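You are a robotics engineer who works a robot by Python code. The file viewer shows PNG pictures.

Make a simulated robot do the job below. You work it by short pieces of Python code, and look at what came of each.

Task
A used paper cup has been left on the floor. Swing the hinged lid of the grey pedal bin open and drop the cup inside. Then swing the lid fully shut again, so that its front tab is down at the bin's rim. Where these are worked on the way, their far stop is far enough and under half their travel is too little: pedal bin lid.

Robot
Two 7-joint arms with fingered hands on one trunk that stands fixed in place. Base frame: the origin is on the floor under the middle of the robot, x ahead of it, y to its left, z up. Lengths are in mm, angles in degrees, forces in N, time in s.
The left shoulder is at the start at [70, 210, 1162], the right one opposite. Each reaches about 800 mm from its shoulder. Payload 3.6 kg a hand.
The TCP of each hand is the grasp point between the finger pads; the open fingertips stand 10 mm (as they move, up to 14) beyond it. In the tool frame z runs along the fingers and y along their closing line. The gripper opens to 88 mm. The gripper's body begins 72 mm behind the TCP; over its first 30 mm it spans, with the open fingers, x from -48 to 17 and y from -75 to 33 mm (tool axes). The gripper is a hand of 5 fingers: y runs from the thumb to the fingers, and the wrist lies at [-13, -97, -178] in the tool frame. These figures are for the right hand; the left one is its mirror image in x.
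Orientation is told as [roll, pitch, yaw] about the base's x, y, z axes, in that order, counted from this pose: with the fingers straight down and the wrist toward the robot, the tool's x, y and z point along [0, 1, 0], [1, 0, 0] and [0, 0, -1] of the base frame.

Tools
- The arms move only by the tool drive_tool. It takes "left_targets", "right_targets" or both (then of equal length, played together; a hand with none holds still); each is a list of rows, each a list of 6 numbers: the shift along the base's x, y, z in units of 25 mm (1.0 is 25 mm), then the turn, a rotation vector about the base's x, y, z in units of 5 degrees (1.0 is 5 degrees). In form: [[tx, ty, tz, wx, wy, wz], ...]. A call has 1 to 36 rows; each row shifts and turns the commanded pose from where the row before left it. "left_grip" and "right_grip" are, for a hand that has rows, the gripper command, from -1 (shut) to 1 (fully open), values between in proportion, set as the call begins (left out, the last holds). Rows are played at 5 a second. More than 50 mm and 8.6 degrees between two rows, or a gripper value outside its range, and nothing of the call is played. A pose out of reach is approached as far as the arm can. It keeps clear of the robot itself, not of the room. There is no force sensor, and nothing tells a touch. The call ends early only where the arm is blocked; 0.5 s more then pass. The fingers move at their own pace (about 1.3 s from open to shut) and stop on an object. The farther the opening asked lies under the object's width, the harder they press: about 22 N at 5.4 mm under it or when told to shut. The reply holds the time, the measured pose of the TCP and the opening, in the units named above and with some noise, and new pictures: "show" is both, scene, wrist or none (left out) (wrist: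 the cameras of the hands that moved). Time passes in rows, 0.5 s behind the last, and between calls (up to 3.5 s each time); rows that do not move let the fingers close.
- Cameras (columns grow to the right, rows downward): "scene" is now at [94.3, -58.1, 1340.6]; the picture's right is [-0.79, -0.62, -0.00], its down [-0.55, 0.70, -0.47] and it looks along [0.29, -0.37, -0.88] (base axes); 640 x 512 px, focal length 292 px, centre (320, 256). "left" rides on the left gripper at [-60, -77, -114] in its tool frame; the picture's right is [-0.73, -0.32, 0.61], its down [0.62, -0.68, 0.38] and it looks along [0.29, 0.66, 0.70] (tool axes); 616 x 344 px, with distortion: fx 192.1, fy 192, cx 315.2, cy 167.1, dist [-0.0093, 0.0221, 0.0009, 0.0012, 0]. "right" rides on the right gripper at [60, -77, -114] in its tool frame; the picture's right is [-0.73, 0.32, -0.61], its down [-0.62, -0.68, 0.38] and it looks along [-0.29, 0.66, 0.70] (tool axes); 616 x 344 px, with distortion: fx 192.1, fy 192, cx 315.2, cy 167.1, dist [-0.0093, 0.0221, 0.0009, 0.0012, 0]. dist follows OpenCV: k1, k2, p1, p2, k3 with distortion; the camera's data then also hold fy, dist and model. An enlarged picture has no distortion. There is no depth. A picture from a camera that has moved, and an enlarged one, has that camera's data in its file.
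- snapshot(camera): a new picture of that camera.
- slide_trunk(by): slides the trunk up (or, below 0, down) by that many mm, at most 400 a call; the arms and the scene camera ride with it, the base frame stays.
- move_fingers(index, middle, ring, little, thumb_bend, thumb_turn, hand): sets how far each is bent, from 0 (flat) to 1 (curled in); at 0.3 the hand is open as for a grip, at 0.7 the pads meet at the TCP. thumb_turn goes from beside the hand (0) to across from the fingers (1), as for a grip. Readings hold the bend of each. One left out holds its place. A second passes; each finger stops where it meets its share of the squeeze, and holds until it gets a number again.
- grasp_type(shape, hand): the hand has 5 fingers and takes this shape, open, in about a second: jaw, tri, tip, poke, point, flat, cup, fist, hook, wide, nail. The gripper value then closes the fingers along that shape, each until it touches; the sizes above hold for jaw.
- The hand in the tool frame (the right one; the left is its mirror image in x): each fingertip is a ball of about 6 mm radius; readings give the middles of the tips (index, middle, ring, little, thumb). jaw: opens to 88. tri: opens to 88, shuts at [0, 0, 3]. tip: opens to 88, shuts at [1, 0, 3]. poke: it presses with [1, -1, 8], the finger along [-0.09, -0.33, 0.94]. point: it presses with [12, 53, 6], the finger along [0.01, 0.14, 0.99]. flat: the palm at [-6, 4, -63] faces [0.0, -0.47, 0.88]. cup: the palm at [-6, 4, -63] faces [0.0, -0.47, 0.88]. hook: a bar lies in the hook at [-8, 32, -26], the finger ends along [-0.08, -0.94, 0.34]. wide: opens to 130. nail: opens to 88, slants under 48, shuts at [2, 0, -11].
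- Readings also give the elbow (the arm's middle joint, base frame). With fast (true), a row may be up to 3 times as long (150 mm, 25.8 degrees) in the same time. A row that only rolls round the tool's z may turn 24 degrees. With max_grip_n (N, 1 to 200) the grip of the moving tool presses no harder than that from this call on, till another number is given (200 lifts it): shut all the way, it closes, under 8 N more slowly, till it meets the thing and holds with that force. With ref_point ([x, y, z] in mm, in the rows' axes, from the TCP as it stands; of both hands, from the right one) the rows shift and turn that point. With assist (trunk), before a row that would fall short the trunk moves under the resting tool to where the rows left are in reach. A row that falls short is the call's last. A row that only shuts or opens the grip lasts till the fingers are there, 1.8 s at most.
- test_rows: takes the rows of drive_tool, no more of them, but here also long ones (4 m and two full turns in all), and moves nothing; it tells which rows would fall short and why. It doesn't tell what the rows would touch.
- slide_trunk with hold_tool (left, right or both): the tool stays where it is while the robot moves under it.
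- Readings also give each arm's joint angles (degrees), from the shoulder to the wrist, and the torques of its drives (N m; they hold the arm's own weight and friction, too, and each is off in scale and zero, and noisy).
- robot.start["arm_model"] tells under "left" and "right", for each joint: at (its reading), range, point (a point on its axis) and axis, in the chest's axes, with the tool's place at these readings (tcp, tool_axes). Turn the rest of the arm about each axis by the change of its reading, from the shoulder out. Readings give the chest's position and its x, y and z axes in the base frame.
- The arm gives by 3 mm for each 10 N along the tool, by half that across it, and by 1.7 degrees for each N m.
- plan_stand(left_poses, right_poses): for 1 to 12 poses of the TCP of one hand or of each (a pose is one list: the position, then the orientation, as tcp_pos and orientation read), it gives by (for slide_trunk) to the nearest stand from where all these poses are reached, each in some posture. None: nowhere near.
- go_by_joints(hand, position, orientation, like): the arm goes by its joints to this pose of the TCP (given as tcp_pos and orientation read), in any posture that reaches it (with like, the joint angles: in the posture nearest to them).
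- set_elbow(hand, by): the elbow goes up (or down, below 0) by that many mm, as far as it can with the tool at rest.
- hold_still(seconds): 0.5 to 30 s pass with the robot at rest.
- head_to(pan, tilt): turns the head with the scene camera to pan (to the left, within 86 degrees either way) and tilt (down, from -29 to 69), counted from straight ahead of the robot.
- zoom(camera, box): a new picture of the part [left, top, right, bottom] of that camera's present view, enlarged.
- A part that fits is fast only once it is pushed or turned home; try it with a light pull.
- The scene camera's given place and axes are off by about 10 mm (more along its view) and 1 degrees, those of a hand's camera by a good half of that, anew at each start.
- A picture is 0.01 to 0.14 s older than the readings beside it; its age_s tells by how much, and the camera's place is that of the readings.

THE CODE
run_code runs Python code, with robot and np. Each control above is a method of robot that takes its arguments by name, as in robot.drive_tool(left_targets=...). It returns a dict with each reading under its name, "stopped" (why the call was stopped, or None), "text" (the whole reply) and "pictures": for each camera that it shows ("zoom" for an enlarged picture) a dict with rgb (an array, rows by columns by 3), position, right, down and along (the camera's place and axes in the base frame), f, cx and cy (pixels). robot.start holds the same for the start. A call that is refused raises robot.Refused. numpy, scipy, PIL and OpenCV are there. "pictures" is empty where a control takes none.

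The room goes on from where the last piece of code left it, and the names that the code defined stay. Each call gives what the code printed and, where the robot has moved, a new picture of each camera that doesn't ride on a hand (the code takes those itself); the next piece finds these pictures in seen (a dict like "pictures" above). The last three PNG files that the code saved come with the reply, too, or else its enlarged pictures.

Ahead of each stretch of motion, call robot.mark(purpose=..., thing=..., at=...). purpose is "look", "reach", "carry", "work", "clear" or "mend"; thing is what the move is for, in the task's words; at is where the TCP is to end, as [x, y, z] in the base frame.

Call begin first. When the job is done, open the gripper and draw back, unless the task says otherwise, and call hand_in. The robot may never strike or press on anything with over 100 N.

Request:
begin()

```text
The code runs in /workdir/runs/start0.
time_s: 0.0
left_tcp_pos: [345.2, -35.0, 755.2]
left_orientation: [0.1, -0.1, -0.1]
left_width: 87.4
left_shape: jaw
left_bend: [0.3, 0.3, 0.3, 0.3, 0.3, 0.97]
left_fingertips: [[-4.6, 49.4, 2.9], [8.9, 49.7, 2.4], [23.0, 50.1, 0.7], [35.7, 47.5, -15.6], [0.8, -50.0, 1.1]]
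left_joint angles: [-11.4, -5.5, -44.0, 115.1, -34.9, -80.4, 36.4]
left_joint torques: [2.28, -6.75, -1.16, 4.37, -0.4, 0.37, -0.11]
left_elbow: [29.7, 162.1, 860.3]
right_tcp_pos: [249.3, -376.5, 740.0]
right_orientation: [0.1, 0.0, 0.0]
right_width: 87.6
right_shape: jaw
right_bend: [0.3, 0.3, 0.3, 0.3, 0.3, 0.97]
right_fingertips: [[5.4, 48.5, 2.0], [-9.5, 49.9, 3.7], [-23.2, 50.6, 0.2], [-36.8, 47.3, -16.2], [0.4, -50.0, 1.6]]
right_joint angles: [-64.2, 45.0, 21.9, 128.5, 25.9, -33.1, 25.3]
right_joint torques: [-3.8, 3.54, 3.55, 2.78, -0.03, 0.22, -0.04]
right_elbow: [-106.4, -434.1, 1047.4]
trunk travel left (down, up): [-698.0, 242.0]
chest position: [-0.5, -1.9, 1161.4]
chest axes: [[1.0, -0.0004, -0.0002], [0.0004, 1.0, 0.0016], [0.0002, -0.0016, 1.0]]
head pan, tilt: [-51.9, 62.2]
at 0 s; pictures: scene
```

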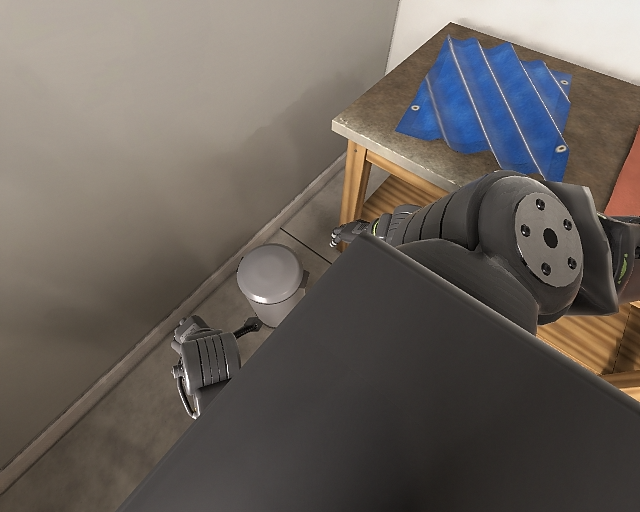

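```python
import json
print(robot.start.keys())
print(json.dumps(robot.start["arm_model"], default=str))
p=robot.start["pictures"]["scene"]
print({k:v for k,v in p.items() if k!='rgb'})
r=robot.zoom(camera="scene", box=[200,220,340,350])
print(r['text'])
```

```text
dict_keys(['stopped', 'text', 'time_s', 'left_tcp_pos', 'left_orientation', 'left_width', 'left_shape', 'left_bend', 'left_fingertips', 'left_joint angles', 'left_joint torques', 'left_elbow', 'right_tcp_pos', 'right_orientation', 'right_width', 'right_shape', 'right_bend', 'right_fingertips', 'right_joint angles', 'right_joint torques', 'right_elbow', 'trunk travel left (down, up)', 'chest position', 'chest axes', 'head pan, tilt', 'pictures', 'arm_model'])
{"left": {"at": [-11.37, -5.49, -44.03, 115.1, -34.93, -80.45, 36.43], "range": [[-66.0, 170.0], [-23.0, 147.0], [-147.0, 147.0], [2.0, 144.0], [-164.0, 164.0], [-81.0, 81.0], [-172.0, 172.0]], "point": [[69.7, 144.2, -0.1], [69.7, 212.1, -0.2], [51.7, 203.2, -90.0], [30.5, 162.1, -301.7], [102.6, 96.5, -296.1], [247.8, -19.4, -227.6], [280.9, -19.5, -271.6]], "axis": [[0.0, -1.0, 0.0016], [0.9804, -0.0003, -0.1969], [0.196, 0.0972, 0.9758], [-0.6679, -0.7153, 0.2054], [-0.7333, 0.5854, -0.3459], [-0.4748, -0.805, -0.3558], [-0.6016, 0.0018, 0.7988]], "slides": [false, false, false, false, false, false, false], "tcp": [344.6, -32.4, -405.5], "tool_axes": [[0.0005, 1.0, -0.0019], [1.0, -0.0005, -0.0002], [-0.0002, -0.0019, -1.0]]}, "right": {"at": [-64.23, 45.02, 21.92, 128.54, 25.95, -33.1, 25.26], "range": [[-66.0, 170.0], [-23.0, 147.0], [-147.0, 147.0], [2.0, 144.0], [-164.0, 164.0], [-81.0, 81.0], [-172.0, 172.0]], "point": [[69.7, -140.5, 0.4], [69.7, -208.5, 0.5], [11.2, -273.6, -27.7], [-106.9, -433.3, -114.5], [-26.0, -432.5, -169.2], [151.8, -386.2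, -242.9], [184.9, -386.2, -286.8]], "axis": [[0.0, -1.0, 0.0016], [-0.435, 0.0014, 0.9004], [-0.6365, -0.7078, -0.3064], [0.4285, -0.6548, 0.6226], [0.8982, 0.2337, -0.3723], [0.3423, -0.9033, 0.2587], [0.6018, -0.0007, -0.7986]], "slides": [false, false, false, false, false, false, false], "tcp": [248.7, -373.8, -420.8], "tool_axes": [[-0.0016, 1.0, -0.0021], [1.0, 0.0016, 0.0], [0.0, -0.0021, -1.0]]}}
{'position': array([  94.3,  -58.1, 1340.6]), 'right': array([-0.7872, -0.6167, -0.0008]), 'down': array([-0.5454,  0.6968, -0.4659]), 'along': array([ 0.2878, -0.3663, -0.8849]), 'f': 292.1, 'cx': 320.0, 'cy': 256.0, 'age_s': 0.052}
3.94 times; it has an f, cx and cy of its own
at 0 s; pictures: 002_zoom.png
```

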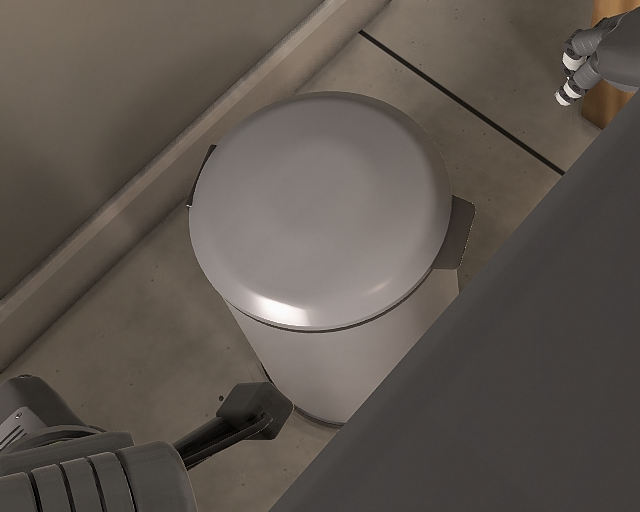

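```python
from PIL import Image
import cv2
P0=robot.start["pictures"]["scene"]
Z0=r['pictures']['zoom']
def ray(p,u,v):
    d=np.array(p['along'])+np.array(p['right'])*(u-p['cx'])/p['f']+np.array(p['down'])*(v-p['cy'])/p['f']
    return np.array(p['position'],float),d/np.linalg.norm(d)
def atz(p,u,v,z):
    o,d=ray(p,u,v); return o+d*(z-o[2])/d[2]
def proj(p,X):
    d=np.array(X,float)-np.array(p['position']); z=d@np.array(p['along'])
    return np.array([p['cx']+p['f']*(d@np.array(p['right']))/z, p['cy']+p['f']*(d@np.array(p['down']))/z])
for z in (0,300,400,450):
    print(z, atz(P0,270,273,z), atz(P0,305,279,z))
robot.mark(purpose="look",thing="paper cup",at=[345,-35,755])
r=robot.head_to(pan=10,tilt=60)
P1=r['pictures']['scene']
print(r['text'])
```

```text
0 [ 668.84522267 -381.80350765    0.        ] [ 509.30556669 -465.08312251    0.        ]
300 [ 540.27326474 -309.36500825  300.        ] [ 416.43545629 -374.00827785  300.        ]
400 [ 497.41594543 -285.21884178  400.        ] [ 385.47875282 -343.6499963   400.        ]
450 [ 475.98728578 -273.14575855  450.        ] [ 370.00040108 -328.47085552  450.        ]
time_s: 1.7
left_tcp_pos: [344.8, -35.1, 754.9]
left_orientation: [0.1, 0.0, -0.1]
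left_width: 87.4
left_shape: jaw
left_bend: [0.3, 0.3, 0.3, 0.3, 0.3, 0.97]
left_fingertips: [[-4.6, 49.4, 2.9], [8.9, 49.7, 2.4], [23.0, 50.1, 0.7], [35.7, 47.5, -15.6], [0.8, -50.0, 1.1]]
left_joint angles: [-11.4, -5.5, -44.1, 115.1, -35.0, -80.4, 36.5]
left_joint torques: [2.35, -6.62, -1.22, 4.66, -0.42, 0.38, -0.09]
left_elbow: [30.4, 160.8, 859.1]
right_tcp_pos: [250.1, -376.7, 739.9]
right_orientation: [0.1, 0.0, 0.0]
right_width: 87.6
right_shape: jaw
right_bend: [0.3, 0.3, 0.3, 0.3, 0.3, 0.97]
right_fingertips: [[5.4, 48.5, 2.0], [-9.5, 49.9, 3.7], [-23.2, 50.6, 0.2], [-36.8, 47.3, -16.2], [0.4, -50.0, 1.6]]
right_joint angles: [-64.1, 45.1, 21.9, 128.5, 26.0, -33.1, 25.3]
right_joint torques: [-3.71, 3.29, 3.46, 2.8, -0.05, 0.24, -0.05]
right_elbow: [-105.2, -432.4, 1047.0]
trunk travel left (down, up): [-698.0, 242.0]
chest position: [-0.5, -1.9, 1161.4]
chest axes: [[1.0, 0.0, -0.0002], [0.0, 1.0, 0.0015], [0.0002, -0.0015, 1.0]]
head pan, tilt: [10.0, 60.0]
at 2 s; pictures: scene
```

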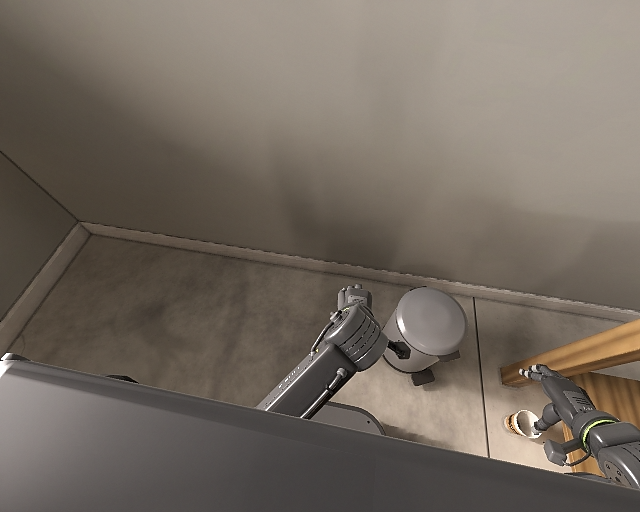

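```python
print({k:v for k,v in P1.items() if k!='rgb'})
Z1=robot.zoom(camera="scene", box=[470,360,600,464])['pictures']['zoom']
Z2=robot.zoom(camera="scene", box=[360,275,500,395])['pictures']['zoom']
Z3=robot.zoom(camera="scene", box=[300,270,640,512])['pictures']['zoom']
for Z in (Z1,Z2,Z3): print({k:v for k,v in Z.items() if k!='rgb'}, Z['rgb'].shape)
```

```text
{'position': array([ 123.5,   10.8, 1343.5]), 'right': array([ 0.173 , -0.9849, -0.0016]), 'down': array([-0.8527, -0.149 , -0.5007]), 'along': array([ 0.4929,  0.0879, -0.8656]), 'f': 292.1, 'cx': 320.0, 'cy': 256.0, 'age_s': 0.041}
{'position': array([ 123.5,   10.8, 1343.5]), 'right': array([ 0.173 , -0.9849, -0.0016]), 'down': array([-0.8527, -0.149 , -0.5007]), 'along': array([ 0.4929,  0.0879, -0.8656]), 'f': 1437.9, 'cx': -738.5, 'cy': -512.0, 'age_s': 0.041} (512, 640, 3)
{'position': array([ 123.5,   10.8, 1343.5]), 'right': array([ 0.173 , -0.9849, -0.0016]), 'down': array([-0.8527, -0.149 , -0.5007]), 'along': array([ 0.4929,  0.0879, -0.8656]), 'f': 1246.2, 'cx': -149.3, 'cy': -81.1, 'age_s': 0.041} (512, 640, 3)
{'position': array([ 123.5,   10.8, 1343.5]), 'right': array([ 0.173 , -0.9849, -0.0016]), 'down': array([-0.8527, -0.149 , -0.5007]), 'along': array([ 0.4929,  0.0879, -0.8656]), 'f': 549.8, 'cx': 37.6, 'cy': 30.1, 'age_s': 0.041} (512, 640, 3)
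at 2 s; pictures: 005_zoom.png, 006_zoom.png, 007_zoom.png
```

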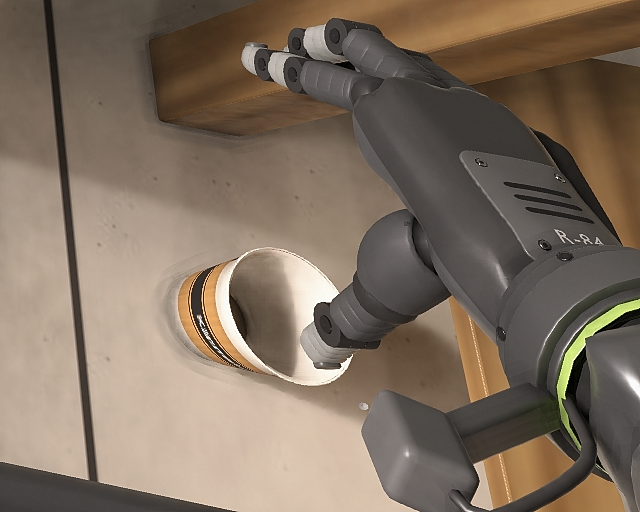

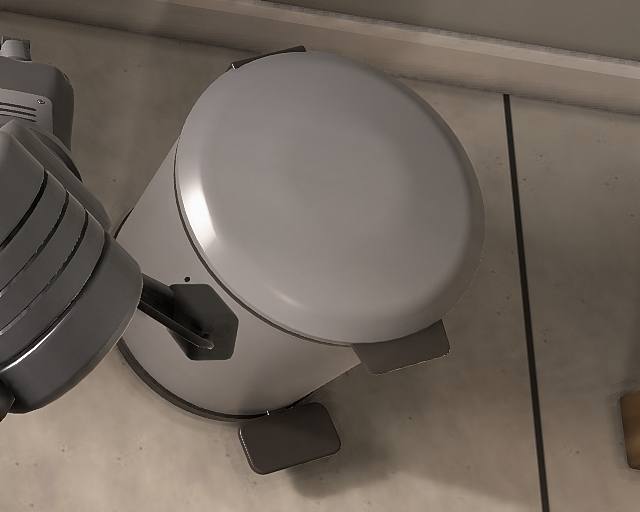

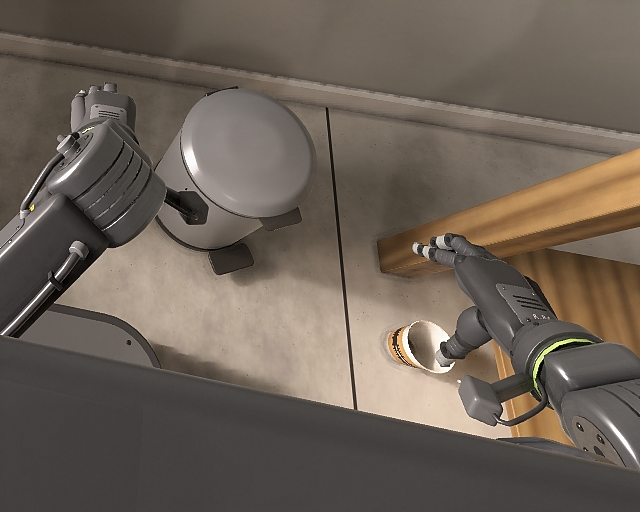

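```python
R0=robot.snapshot(camera="right")['pictures']['right']
L0=robot.snapshot(camera="left")['pictures']['left']
for Z in (R0,L0): print({k:v for k,v in Z.items() if k!='rgb'}, Z['rgb'].shape)
def save(p,name,s=2):
    im=Image.fromarray(p['rgb']); im=im.resize((im.width*s,im.height*s),Image.LANCZOS); im.save(name)
save(R0,'r0.png'); save(L0,'l0.png')
```

```text
{'position': array([ 172.5, -317. ,  854.9]), 'right': array([ 0.3239, -0.7263,  0.6063]), 'down': array([-0.6826, -0.6231, -0.3818]), 'along': array([ 0.6551, -0.2901, -0.6976]), 'f': 192.1, 'cx': 315.2, 'cy': 167.1, 'fy': 192.0, 'dist': array([-0.0093,  0.0221,  0.0009,  0.0012,  0.    ]), 'model': 'radial', 'age_s': 0.033} (344, 616, 3)
{'position': array([267. , -94. , 870.5]), 'right': array([-0.3242, -0.7245, -0.6084]), 'down': array([-0.6807,  0.6252, -0.3818]), 'along': array([ 0.6569,  0.2903, -0.6958]), 'f': 192.1, 'cx': 315.2, 'cy': 167.1, 'fy': 192.0, 'dist': array([-0.0093,  0.0221,  0.0009,  0.0012,  0.    ]), 'model': 'radial', 'age_s': 0.029} (344, 616, 3)
at 2 s; pictures: r0.png, l0.png
```

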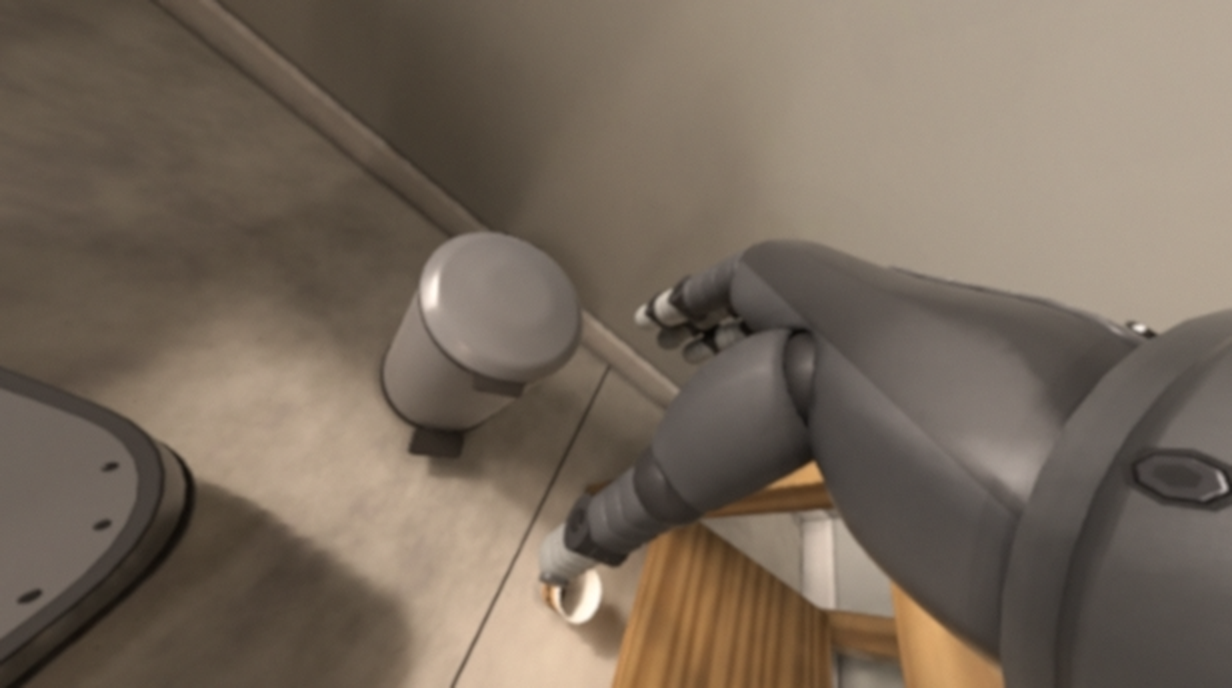

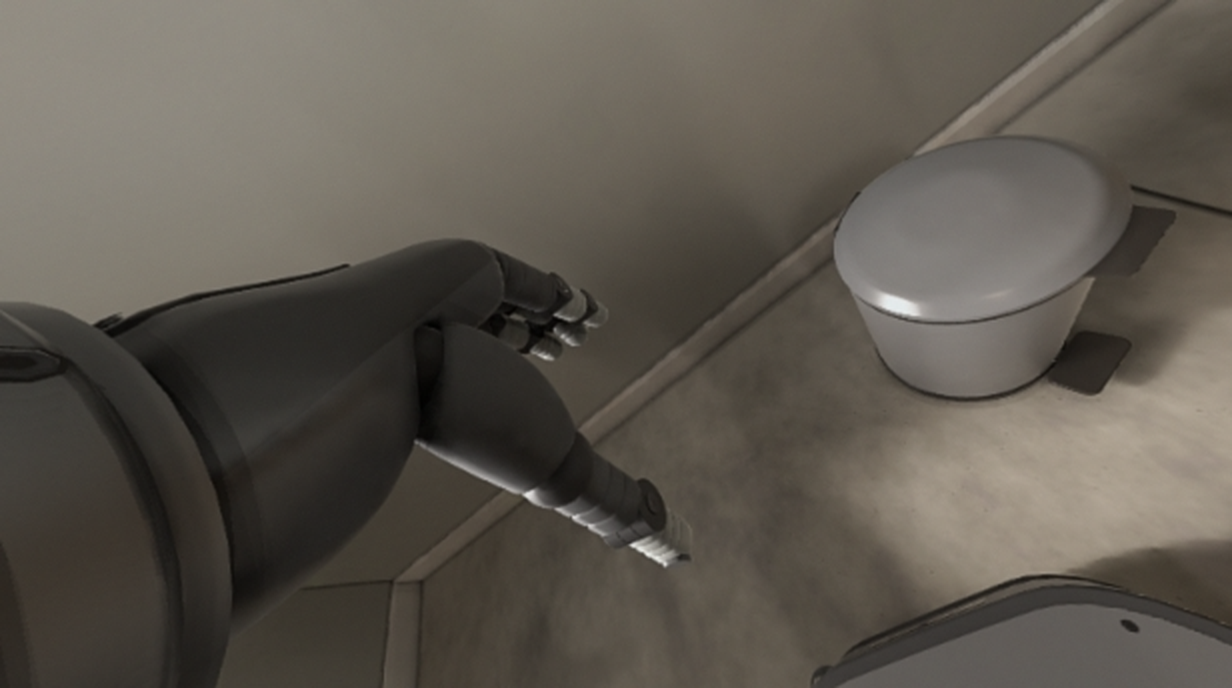

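```python
ZR1=robot.zoom(camera="right", box=[170,100,310,240])['pictures']['zoom']
ZL1=robot.zoom(camera="left", box=[400,55,600,210])['pictures']['zoom']
ZR2=robot.zoom(camera="right", box=[230,230,380,344])['pictures']['zoom']
for Z in (ZR1,ZL1,ZR2): print({k:v for k,v in Z.items() if k!='rgb'}, Z['rgb'].shape)
```

```text
{'position': array([ 172.5, -317. ,  854.9]), 'right': array([ 0.3239, -0.7263,  0.6063]), 'down': array([-0.6826, -0.6231, -0.3818]), 'along': array([ 0.6551, -0.2901, -0.6976]), 'f': 474.4, 'cx': 493.7, 'cy': 166.3, 'age_s': 0.033} (346, 616, 3)
{'position': array([267. , -94. , 870.5]), 'right': array([-0.3242, -0.7245, -0.6084]), 'down': array([-0.6807,  0.6252, -0.3818]), 'along': array([ 0.6569,  0.2903, -0.6958]), 'f': 429.5, 'cx': -84.2, 'cy': 250.6, 'age_s': 0.029} (346, 616, 3)
{'position': array([ 172.5, -317. ,  854.9]), 'right': array([ 0.3239, -0.7263,  0.6063]), 'down': array([-0.6826, -0.6231, -0.3818]), 'along': array([ 0.6551, -0.2901, -0.6976]), 'f': 592.5, 'cx': 339.7, 'cy': -194.0, 'age_s': 0.033} (346, 616, 3)
at 2 s; pictures: 010_zoom.png, 011_zoom.png, 012_zoom.png
```

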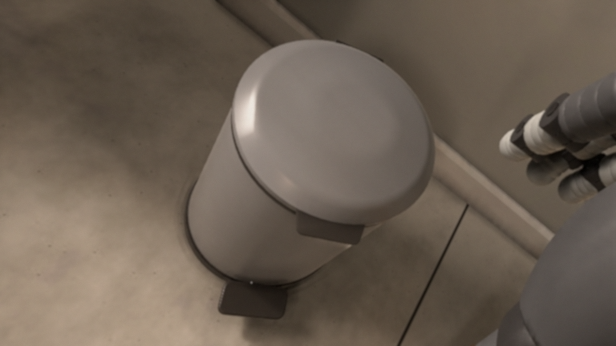

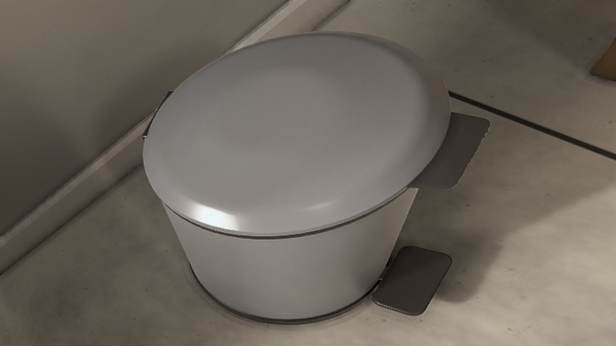

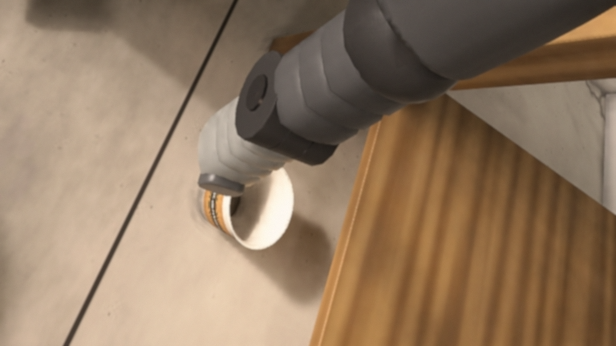

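```python
np.set_printoptions(precision=1,suppress=True)
def tri(obs):
    A=np.zeros((3,3));b=np.zeros(3);rs=[]
    for p,u,v in obs:
        o,d=ray(p,u,v);M=np.eye(3)-np.outer(d,d);A+=M;b+=M@o;rs.append((o,M))
    X=np.linalg.solve(A,b)
    return X,[round(float(np.linalg.norm(M@(X-o))),1) for o,M in rs]
print('tab OL',tri([(Z2,372,376),(ZR1,297,234),(ZL1,453,189),(Z0,459,268)]))
print('tab OR',tri([(Z2,452,353),(ZR1,359,244),(ZL1,491,121),(Z0,476,203)]))
print('tab RL',tri([(Z2,352,345),(ZR1,297,212),(ZL1,410,186),(Z0,432,267)]))
print('tab RR',tri([(Z2,442,320),(ZR1,364,227),(ZL1,451,112),(Z0,453,195)]))
print('hands only')
print('tab OL',tri([(ZR1,297,234),(ZL1,453,189)]))
print('tab OR',tri([(ZR1,359,244),(ZL1,491,121)]))
print('hinge L',tri([(Z2,232,64),(ZL1,143,136),(Z0,187,206)]))
print('hinge R',tri([(Z2,304,46),(ZL1,170,91),(Z0,212,145)]))
print('pedal OL',tri([(Z2,255,476),(ZR1,217,313),(ZL1,420,317)]))
print('pedal OR',tri([(Z2,344,450),(ZR1,283,320),(ZL1,455,255)]))
print('seam end',tri([(Z2,506,95),(ZR1,467,205),(Z0,360,32)]))
print('leg', atz(Z1,159,122,0),atz(Z1,150,40,0), atz(Z1,240,137,0), atz(ZR2,272,40,0))
print('cup rim c',tri([(Z1,285,316),(ZR2,259,205)]))
print('cup base', atz(Z1,222,312,0))
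for u,v in [(100,237),(330,272),(475,297),(630,325)]: print('wall',atz(P1,u,v,0))
for u,v in [(385,432),(378,415),(350,405)]: print('base',atz(P1,u,v,0),atz(P1,u,v,100),atz(P1,u,v,200))
```

```text
tab OL (array([ 379.3, -346.7,  353.7]), [17.3, 10.0, 16.6, 15.2])
tab OR (array([ 403.7, -401.9,  368. ]), [17.8, 12.3, 16.8, 14.5])
tab RL (array([ 399.3, -332.2,  354.4]), [17.0, 10.3, 16.7, 15.5])
tab RR (array([ 426.5, -396.2,  367.1]), [16.8, 12.2, 18.2, 15.4])
hands only
tab OL (array([ 394.8, -358.8,  339.3]), [4.7, 4.7])
tab OR (array([ 425.7, -421.3,  340.6]), [4.0, 4.0])
hinge L (array([ 526.5, -194.9,  516.5]), [3.3, 1.3, 4.5])
hinge R (array([ 560.7, -249.3,  497.1]), [5.6, 3.5, 4.2])
pedal OL (array([ 351. , -359.9,    9.8]), [22.4, 5.7, 16.8])
pedal OR (array([ 389.5, -444.5,   20.7]), [23.7, 5.1, 18.7])
seam end (array([ 763.2, -603.9,   71.5]), [9.7, 19.8, 19.9])
leg [ 401.4 -721.3    0. ] [ 469.2 -722.5    0. ] [ 401.1 -787.9    0. ] [ 497.2 -739.2    0. ]
cup rim c (array([ 220.3, -517.2,  492.7]), [12.0, 12.0])
cup base [ 263.  -752.5    0. ]
wall [ 798.7 1366.5    0. ]
wall [803.6  80.    0. ]
wall [ 790.4 -642.7    0. ]
wall [  771.1 -1342.2     0. ]
base [ 143.8 -243.5    0. ] [ 142.3 -224.6  100. ] [ 140.8 -205.7  200. ]
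base [ 198. -212.    0.] [ 192.4 -195.4  100. ] [ 186.9 -178.8  200. ]
base [214.2 -96.2   0. ] [207.5 -88.2 100. ] [200.7 -80.2 200. ]
at 2 s; pictures: none, as the robot has not moved
```

```python
Z4=robot.zoom(camera="scene", box=[395,335,475,399])['pictures']['zoom']
Z5=robot.zoom(camera="scene", box=[485,355,565,445])['pictures']['zoom']
Z6=robot.zoom(camera="scene", box=[480,290,640,490])['pictures']['zoom']
for Z in (Z4,Z5,Z6): print({k:v for k,v in Z.items() if k in('f','cx','cy')}, Z['rgb'].shape)
```

```text
{'f': 2336.6, 'cx': -600.0, 'cy': -632.0} (512, 640, 3)
{'f': 1661.6, 'cx': -846.2, 'cy': -563.2} (512, 640, 3)
{'f': 747.7, 'cx': -179.2, 'cy': -87.0} (512, 640, 3)
at 2 s; pictures: 013_zoom.png, 014_zoom.png, 015_zoom.png
```

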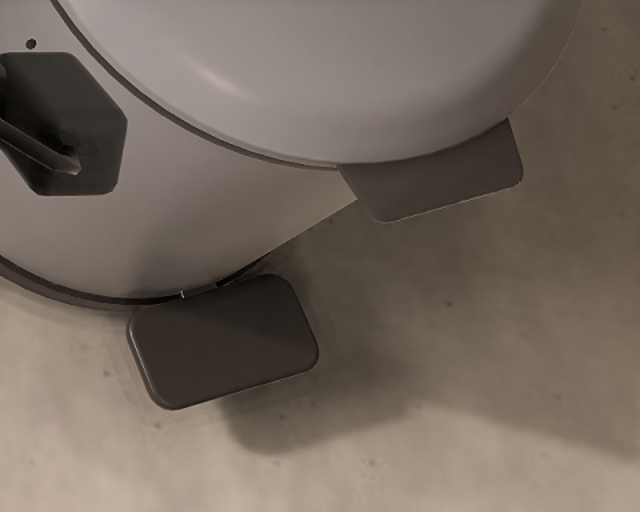

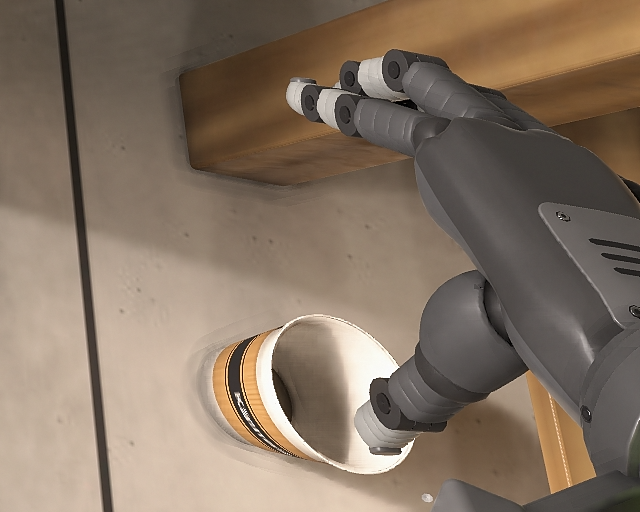

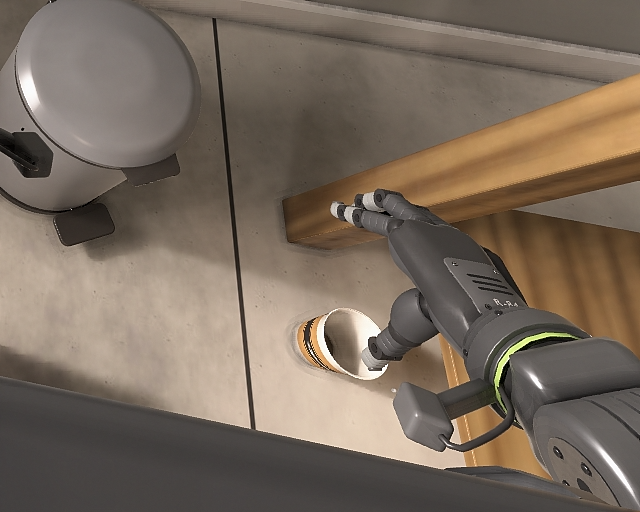

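```python
from scipy.spatial.transform import Rotation as Rot
B0=np.array([[0,1,0],[1,0,0],[0,0,-1]],float).T
def Rof(o): return Rot.from_euler('xyz',o,degrees=True).as_matrix()@B0
def oof(R): return Rot.from_matrix(R@B0.T).as_euler('xyz',degrees=True)
def tips(r,h): return np.array(r[h+'_tcp_pos'])+np.array(r[h+'_fingertips'])@Rof(r[h+'_orientation']).T
S1=r
for t in tips(S1,'right'): print(t, 'Z5',proj(Z5,t),'Z0',proj(Z0,t),'ZR1',proj(ZR1,t),'ZR2',proj(ZR2,t))
for t in tips(S1,'left'): print(t, 'Z3',proj(Z3,t),'L0',proj(L0,t)*2)
ZL2=robot.zoom(camera="left", box=[230,120,400,300])['pictures']['zoom']
ZR3=robot.zoom(camera="right", box=[250,130,400,310])['pictures']['zoom']
for t in tips(S1,'left'): print('ZL2',proj(ZL2,t))
for t in tips(S1,'right'): print('ZR3',proj(ZR3,t))
```

```text
[ 298.6 -371.3  737.9] Z5 [327.7  44.1] Z0 [570.3  62.3] ZR1 [518.3 146.3] ZR2 [ 370.5 -218.9]
[ 300.  -386.2  736.2] Z5 [368.8  48.6] Z0 [582.8  46.4] ZR1 [543.5 169.9] ZR2 [ 401.9 -189.5]
[ 300.7 -399.9  739.7] Z5 [416.4  51.8] Z0 [595.2  28.2] ZR1 [573.9 186.8] ZR2 [ 439.9 -168.4]
[ 297.4 -413.5  756. ] Z5 [493.2  60.6] Z0 [614.3   1.5] ZR1 [628.  199.8] ZR2 [ 507.5 -152.1]
[ 200.1 -376.3  738.3] Z5 [399.3 367.1] Z0 [708.8 143.8] ZR1 [417.7 421.1] ZR2 [244.8 124.2]
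[394.2 -39.8 752. ] Z3 [121.3  92.6] L0 [612.6 318.5]
[394.5 -26.3 752.5] Z3 [109.9  90.3] L0 [591.8 335.4]
[394.9 -12.2 754.2] Z3 [98.  87.5] L0 [569.3 351.4]
[392.4   0.5 770.6] Z3 [88.  81.9] L0 [526.9 359.7]
[294.8 -34.2 753.8] Z3 [107.3 175.2] L0 [691.8 541.4]
ZL2 [291.5  75.8]
ZL2 [271.5  92.1]
ZL2 [249.7 107.5]
ZL2 [209.  115.4]
ZL2 [367.7 290.4]
ZR3 [308.4  56.1]
ZR3 [328.1  74.5]
ZR3 [351.9  87.7]
ZR3 [394.1  97.9]
ZR3 [229.8 270.7]
at 2 s; pictures: 016_zoom.png, 017_zoom.png
```

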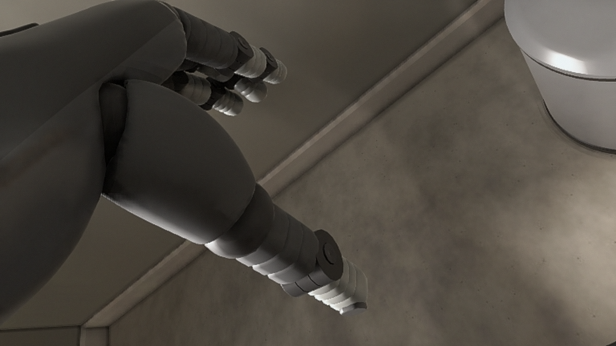

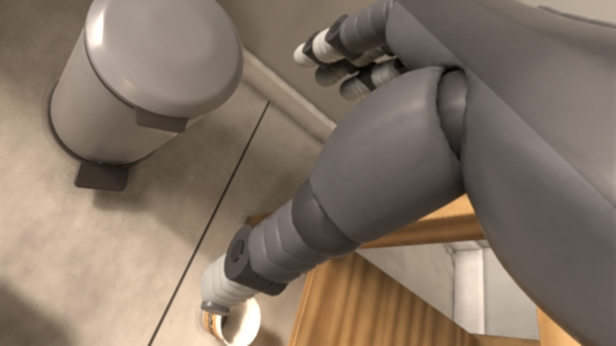

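```python
from scipy.optimize import least_squares
CAL={'s':np.zeros(6),'l':np.zeros(6),'r':np.zeros(6)}
def tag(c,*ps):
    for p in ps: p['cam']=c
tag('s',P0,P1,Z0,Z1,Z2,Z3,Z4,Z5,Z6); tag('r',R0,ZR1,ZR2,ZR3); tag('l',L0,ZL1,ZL2)
def cor(p,cal=None):
    c=(cal or CAL)[p['cam']]
    M=np.array([p['right'],p['down'],p['along']],float).T
    M2=M@Rot.from_rotvec(np.radians(c[3:])).as_matrix()
    q=dict(p); q['position']=np.array(p['position'])+M@c[:3]
    q['right'],q['down'],q['along']=M2.T
    return q
tr=tips(S1,'right'); tl=tips(S1,'left')
known=[(Z5,299,97,tr[0],2),(Z5,372,420,tr[4],3),(Z0,564,97,tr[0],2),
 (ZL2,279,73,tl[0],1.5),(ZL2,258,91,tl[1],1.5),(ZL2,235,105,tl[2],1.5),(ZL2,352,287,tl[4],3),
 (ZR3,303,56,tr[0],1.5),(ZR3,325,75,tr[1],1.5),(ZR3,349,89,tr[2],1.5),(ZR3,219,280,tr[4],3)]
pts={'OL':[(Z4,378,225),(ZR1,297,234),(ZL1,453,189),(Z0,459,268)],
'OR':[(Z4,526,183),(ZR1,359,244),(ZL1,491,121),(Z0,476,203)],
'RL':[(Z4,338,167),(ZR1,297,212),(ZL1,410,186),(Z0,432,267)],
'RR':[(Z4,508,118),(ZR1,364,227),(ZL1,451,112),(Z0,453,195)],
'HL':[(Z2,232,64),(ZL1,143,136),(Z0,187,206)],
'HR':[(Z2,304,46),(ZL1,170,91),(Z0,212,145)],
'pOL':[(Z4,160,414),(ZR1,217,313),(ZL1,420,317)],
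'pOR':[(Z4,325,367),(ZR1,283,320),(ZL1,455,255)],
'pIR':[(Z4,285,270),(ZR1,288,288),(ZL1,402,245)],
'seam':[(Z2,506,95),(ZR1,467,205),(Z0,360,32)],
'leg':[(Z5,179,73),(ZR2,272,40)],
'leg2':[(Z5,191,169),(ZL1,588,73)],
}
del pts['leg2']
zfix={'seam':0,'leg':0}
def BA(pts,known,zfix,verbose=True):
    global CAL
    names=list(pts)
    x0=np.concatenate([CAL['s'],CAL['l'],CAL['r']]+[tri([(cor(p),u,v) for p,u,v in pts[n]])[0] for n in names])
    def res(x,show=False):
        cal={'s':x[:6],'l':x[6:12],'r':x[12:18]}
        out=[x[:3]/[10,10,15],x[3:6]/1.,x[6:9]/5,x[9:12]/.6,x[12:15]/5,x[15:18]/.6]
        for p,u,v,X,s in known:
            q=cor(p,cal); d=np.linalg.norm(X-q['position'])
            e=(proj(q,X)-[u,v])/q['f']*d
            out.append(e/s)
            if show: print('known',p['cam'],e)
        for i,n in enumerate(names):
            X=x[18+3*i:21+3*i]; es=[]
            for p,u,v in pts[n]:
                q=cor(p,cal); d=(X-q['position'])@q['along']
                e=(proj(q,X)-[u,v])/q['f']*d
                out.append(e/(0.6+1.2*d/q['f'])); es.append(round(float(np.linalg.norm(e)),1))
            if n in zfix: out.append([(X[2]-zfix[n])/1.])
            if show: print(n,X,es)
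        return np.concatenate(out)
    s=least_squares(res,x0,loss='soft_l1',f_scale=2)
    x=s.x; CAL={'s':x[:6],'l':x[6:12],'r':x[12:18]}
    if verbose: res(x,True); print({k:np.round(v,2).tolist() for k,v in CAL.items()})
    return {n:x[18+3*i:21+3*i] for i,n in enumerate(names)}
X=BA(pts,known,zfix)
```

```text
known s [ 0.8 -0.1]
known s [0.  0.5]
known s [-0.9 -0.4]
known l [-0.4  0.3]
known l [ 0.3 -0.4]
known l [1.  0.4]
known l [-0.7  0.1]
known r [0.6 0.3]
known r [-0.3  0.2]
known r [-0.3 -0.1]
known r [ 0.4 -1.3]
OL [ 389.7 -357.7  350.3] [0.3, 0.4, 0.5, 0.3]
OR [ 418.3 -418.4  352.4] [1.1, 1.8, 0.9, 1.4]
RL [ 410.1 -342.9  350.2] [0.7, 0.6, 0.9, 0.2]
RR [ 443.3 -413.4  350.1] [0.4, 1.3, 0.3, 0.4]
HL [ 634.6 -244.8  353.2] [0.6, 0.2, 0.6]
HR [ 663.3 -307.   353.7] [0.7, 0.4, 0.8]
pOL [ 356.6 -358.9   34.7] [0.5, 0.5, 1.1]
pOR [ 395.8 -444.6   33.8] [0.9, 1.1, 2.1]
pIR [ 439.2 -421.7   39.5] [0.5, 0.7, 1.5]
seam [ 831.9 -652.5    0. ] [0.7, 0.6, 0.7]
leg [ 506.3 -738.3   -0. ] [0.7, 2.1]
{'s': [0.85, -7.13, -7.74, 1.07, 0.31, -0.36], 'l': [5.48, 1.43, 0.57, 0.1, 0.29, 0.34], 'r': [2.39, 0.8, 3.09, 0.37, -0.06, -0.08]}
at 2 s; pictures: none, as the robot has not moved
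```

```python
def fitcircle(obs,x0):
    # horizontal circle: cx,cy,z,r
    def res(x):
        return [np.linalg.norm(atz(cor(p),u,v,x[2])[:2]-x[:2])-x[3] for p,u,v in obs]
    s=least_squares(res,x0); return s.x,np.round(s.fun,1)
rim=[(Z5,u,v) for u,v in [(316,314),(285,323),(266,345),(256,372),(262,400),(283,432),(315,458),(355,473),(390,471),(408,452),(398,362),(370,334),(345,319)]]
rim+=[(ZR2,u,v) for u,v in [(294,200),(288,228),(275,244),(257,250),(238,243),(226,225),(222,205),(289,177)]]
print('rim',fitcircle(rim,[280,-700,100,45]))
base=[(Z5,u,v) for u,v in [(222,350),(213,365),(212,385),(218,408),(232,430),(250,445)]]
for p,u,v in base: print(atz(cor(p),u,v,0))
lid=[(Z2,u,v) for u,v in [(176,170),(190,110),(240,62),(400,77),(455,135),(484,215),(470,280),(300,335),(230,290),(188,225)]]
lid+=[(ZL1,u,v) for u,v in [(143,160),(165,205),(210,228),(270,237),(350,222),(440,140),(448,95)]]
print('lid',fitcircle(lid,[537,-327,352,118]))
c=cor(Z5)
print('leg',atz(c,179,73,0),atz(c,191,169,0),atz(c,285,186,0))
# table corner in P0
for z in (700,750,800,850,900):
    print(z,[atz(cor(P0),u,v,z) for u,v in [(332,122),(451,22),(455,182),(640,85)]])
# shelf
print(tri([(cor(Z6),443,333),(cor(ZR2),345,215)]))
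for z in (100,150,200,250):
    print('shelf',z,[atz(cor(p),u,v,z) for p,u,v in [(Z5,527,375),(Z5,549,497),(ZR2,372,125),(ZR2,310,344),(Z6,465,465)]])
```

```text
rim (array([ 285.2, -733. ,  144. ,   46.6]), array([-3.1, -2.5, -0.4,  4.5,  5.1,  2.9, -0.3, -2.1, -1.1, -1.9, -0.5,
       -1.9, -2.1,  3.6,  4.6,  2.6, -1.2, -3.4, -3.1, -0.8,  1.1]))
[ 316.2 -742.5    0. ]
[ 305.3 -734.7    0. ]
[ 292.2 -732.2    0. ]
[ 278.2 -734.2    0. ]
[ 266.1 -741.9    0. ]
[ 258.9 -753.     0. ]
lid (array([ 543.5, -332.7,  334. ,  129.4]), array([-1.5, -1.2, -0.4,  3.1, -0.5, -0.8, -2.3,  0.6,  0.1, -1.8,  0.1,
        0.9, -0.2,  1.8,  2.5, -1.9,  1.4]))
leg [ 506.9 -738.3    0. ] [ 437.  -737.7    0. ] [ 437.2 -805.7    0. ]
700 [array([ 603.9, -779.2,  700. ]), array([  601. , -1678.5,   700. ]), array([ 155., -791.,  700.]), array([ -179.5, -1684.2,   700. ])]
750 [array([ 564.8, -724. ,  750. ]), array([  562.2, -1554.2,   750. ]), array([ 150.4, -734.9,  750. ]), array([ -158.4, -1559.5,   750. ])]
800 [array([ 525.7, -668.8,  800. ]), array([  523.3, -1429.9,   800. ]), array([ 145.8, -678.8,  800. ]), array([ -137.3, -1434.7,   800. ])]
850 [array([ 486.7, -613.6,  850. ]), array([  484.5, -1305.6,   850. ]), array([ 141.3, -622.7,  850. ]), array([ -116.1, -1310. ,   850. ])]
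900 [array([ 447.6, -558.4,  900. ]), array([  445.6, -1181.3,   900. ]), array([ 136.7, -566.6,  900. ]), array([  -95. , -1185.3,   900. ])]
(array([ 323.7, -876.5,  119.3]), [0.2, 0.2])
shelf 100 [array([ 322.6, -883.6,  100. ]), array([ 253.1, -880.8,  100. ]), array([ 444.9, -893.7,  100. ]), array([ 193.8, -892.8,  100. ]), array([ 165.8, -881. ,  100. ])]
shelf 150 [array([ 314.8, -848. ,  150. ]), array([ 248. , -845.3,  150. ]), array([ 427. , -855.6,  150. ]), array([ 192.6, -854.8,  150. ]), array([ 164.2, -845.5,  150. ])]
shelf 200 [array([ 306.9, -812.3,  200. ]), array([ 242.9, -809.7,  200. ]), array([ 409.1, -817.6,  200. ]), array([ 191.3, -816.9,  200. ]), array([ 162.6, -809.9,  200. ])]
shelf 250 [array([ 299.1, -776.7,  250. ]), array([ 237.9, -774.2,  250. ]), array([ 391.2, -779.5,  250. ]), array([ 190. , -778.9,  250. ]), array([ 161. , -774.4,  250. ])]
at 2 s; pictures: none, as the robot has not moved
```

```python
im=Image.fromarray(P0['rgb']).crop((300,90,500,270)).resize((1000,900),Image.LANCZOS); im.save('t.png')
```

```text
at 2 s; pictures: t.png
```

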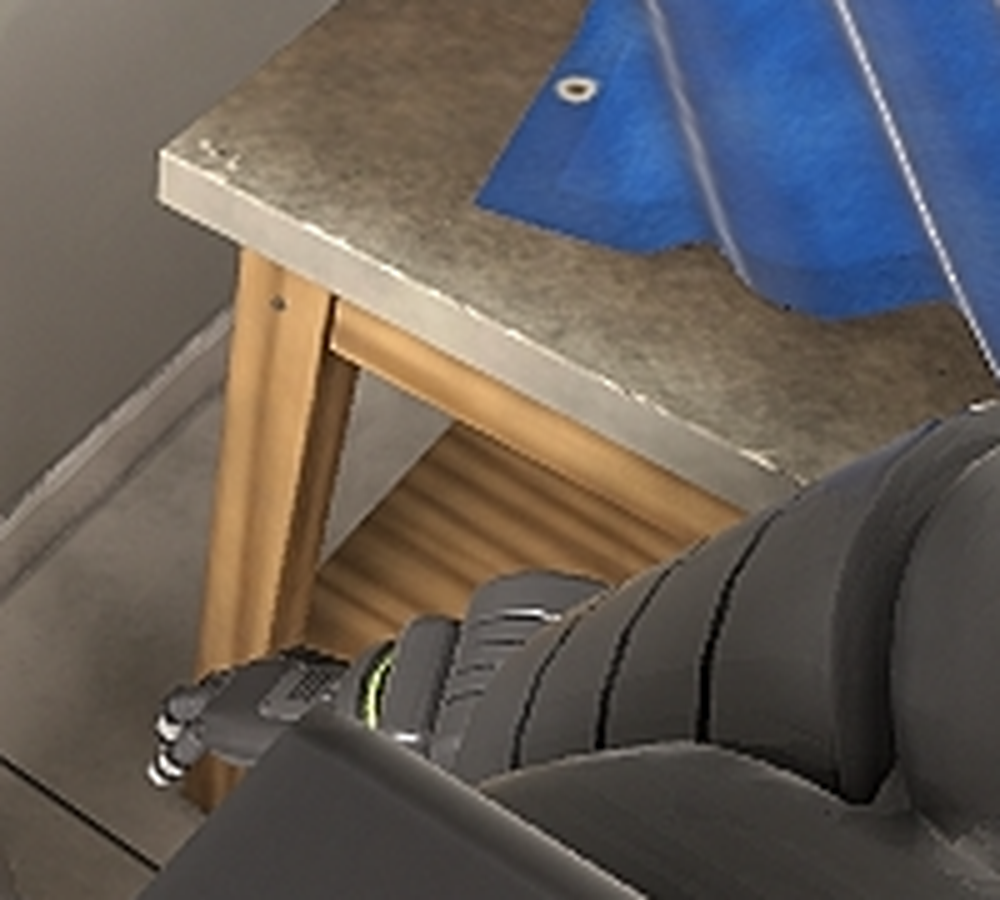

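```python
Z7=robot.zoom(camera="scene", box=[498,402,552,446])['pictures']['zoom']; tag('s',Z7)
ZR4=robot.zoom(camera="right", box=[255,275,325,320])['pictures']['zoom']; tag('r',ZR4)
def draw(p,curves,name,s=2):
    q=cor(p); im=cv2.resize(np.ascontiguousarray(p['rgb']),None,fx=s,fy=s,interpolation=cv2.INTER_CUBIC)
    for C in curves:
        uv=np.array([proj(q,x) for x in C])*s
        if len(uv)==1: cv2.circle(im,tuple(int(a) for a in uv[0]),3,(255,0,0),-1)
        else: cv2.polylines(im,[uv.astype(np.int32)],False,(0,255,0),1)
    Image.fromarray(im).save(name)
def circ(x,y,z,r): return [[x+r*np.cos(a),y+r*np.sin(a),z] for a in np.linspace(0,2*np.pi,60)]
draw(Z7,[circ(289,-764,0,32),circ(288,-760,100,46)],'a.png')
draw(ZR4,[circ(289,-764,0,32),circ(288,-760,100,46)],'b.png')
```

```text
at 2 s; pictures: a.png, b.png
```

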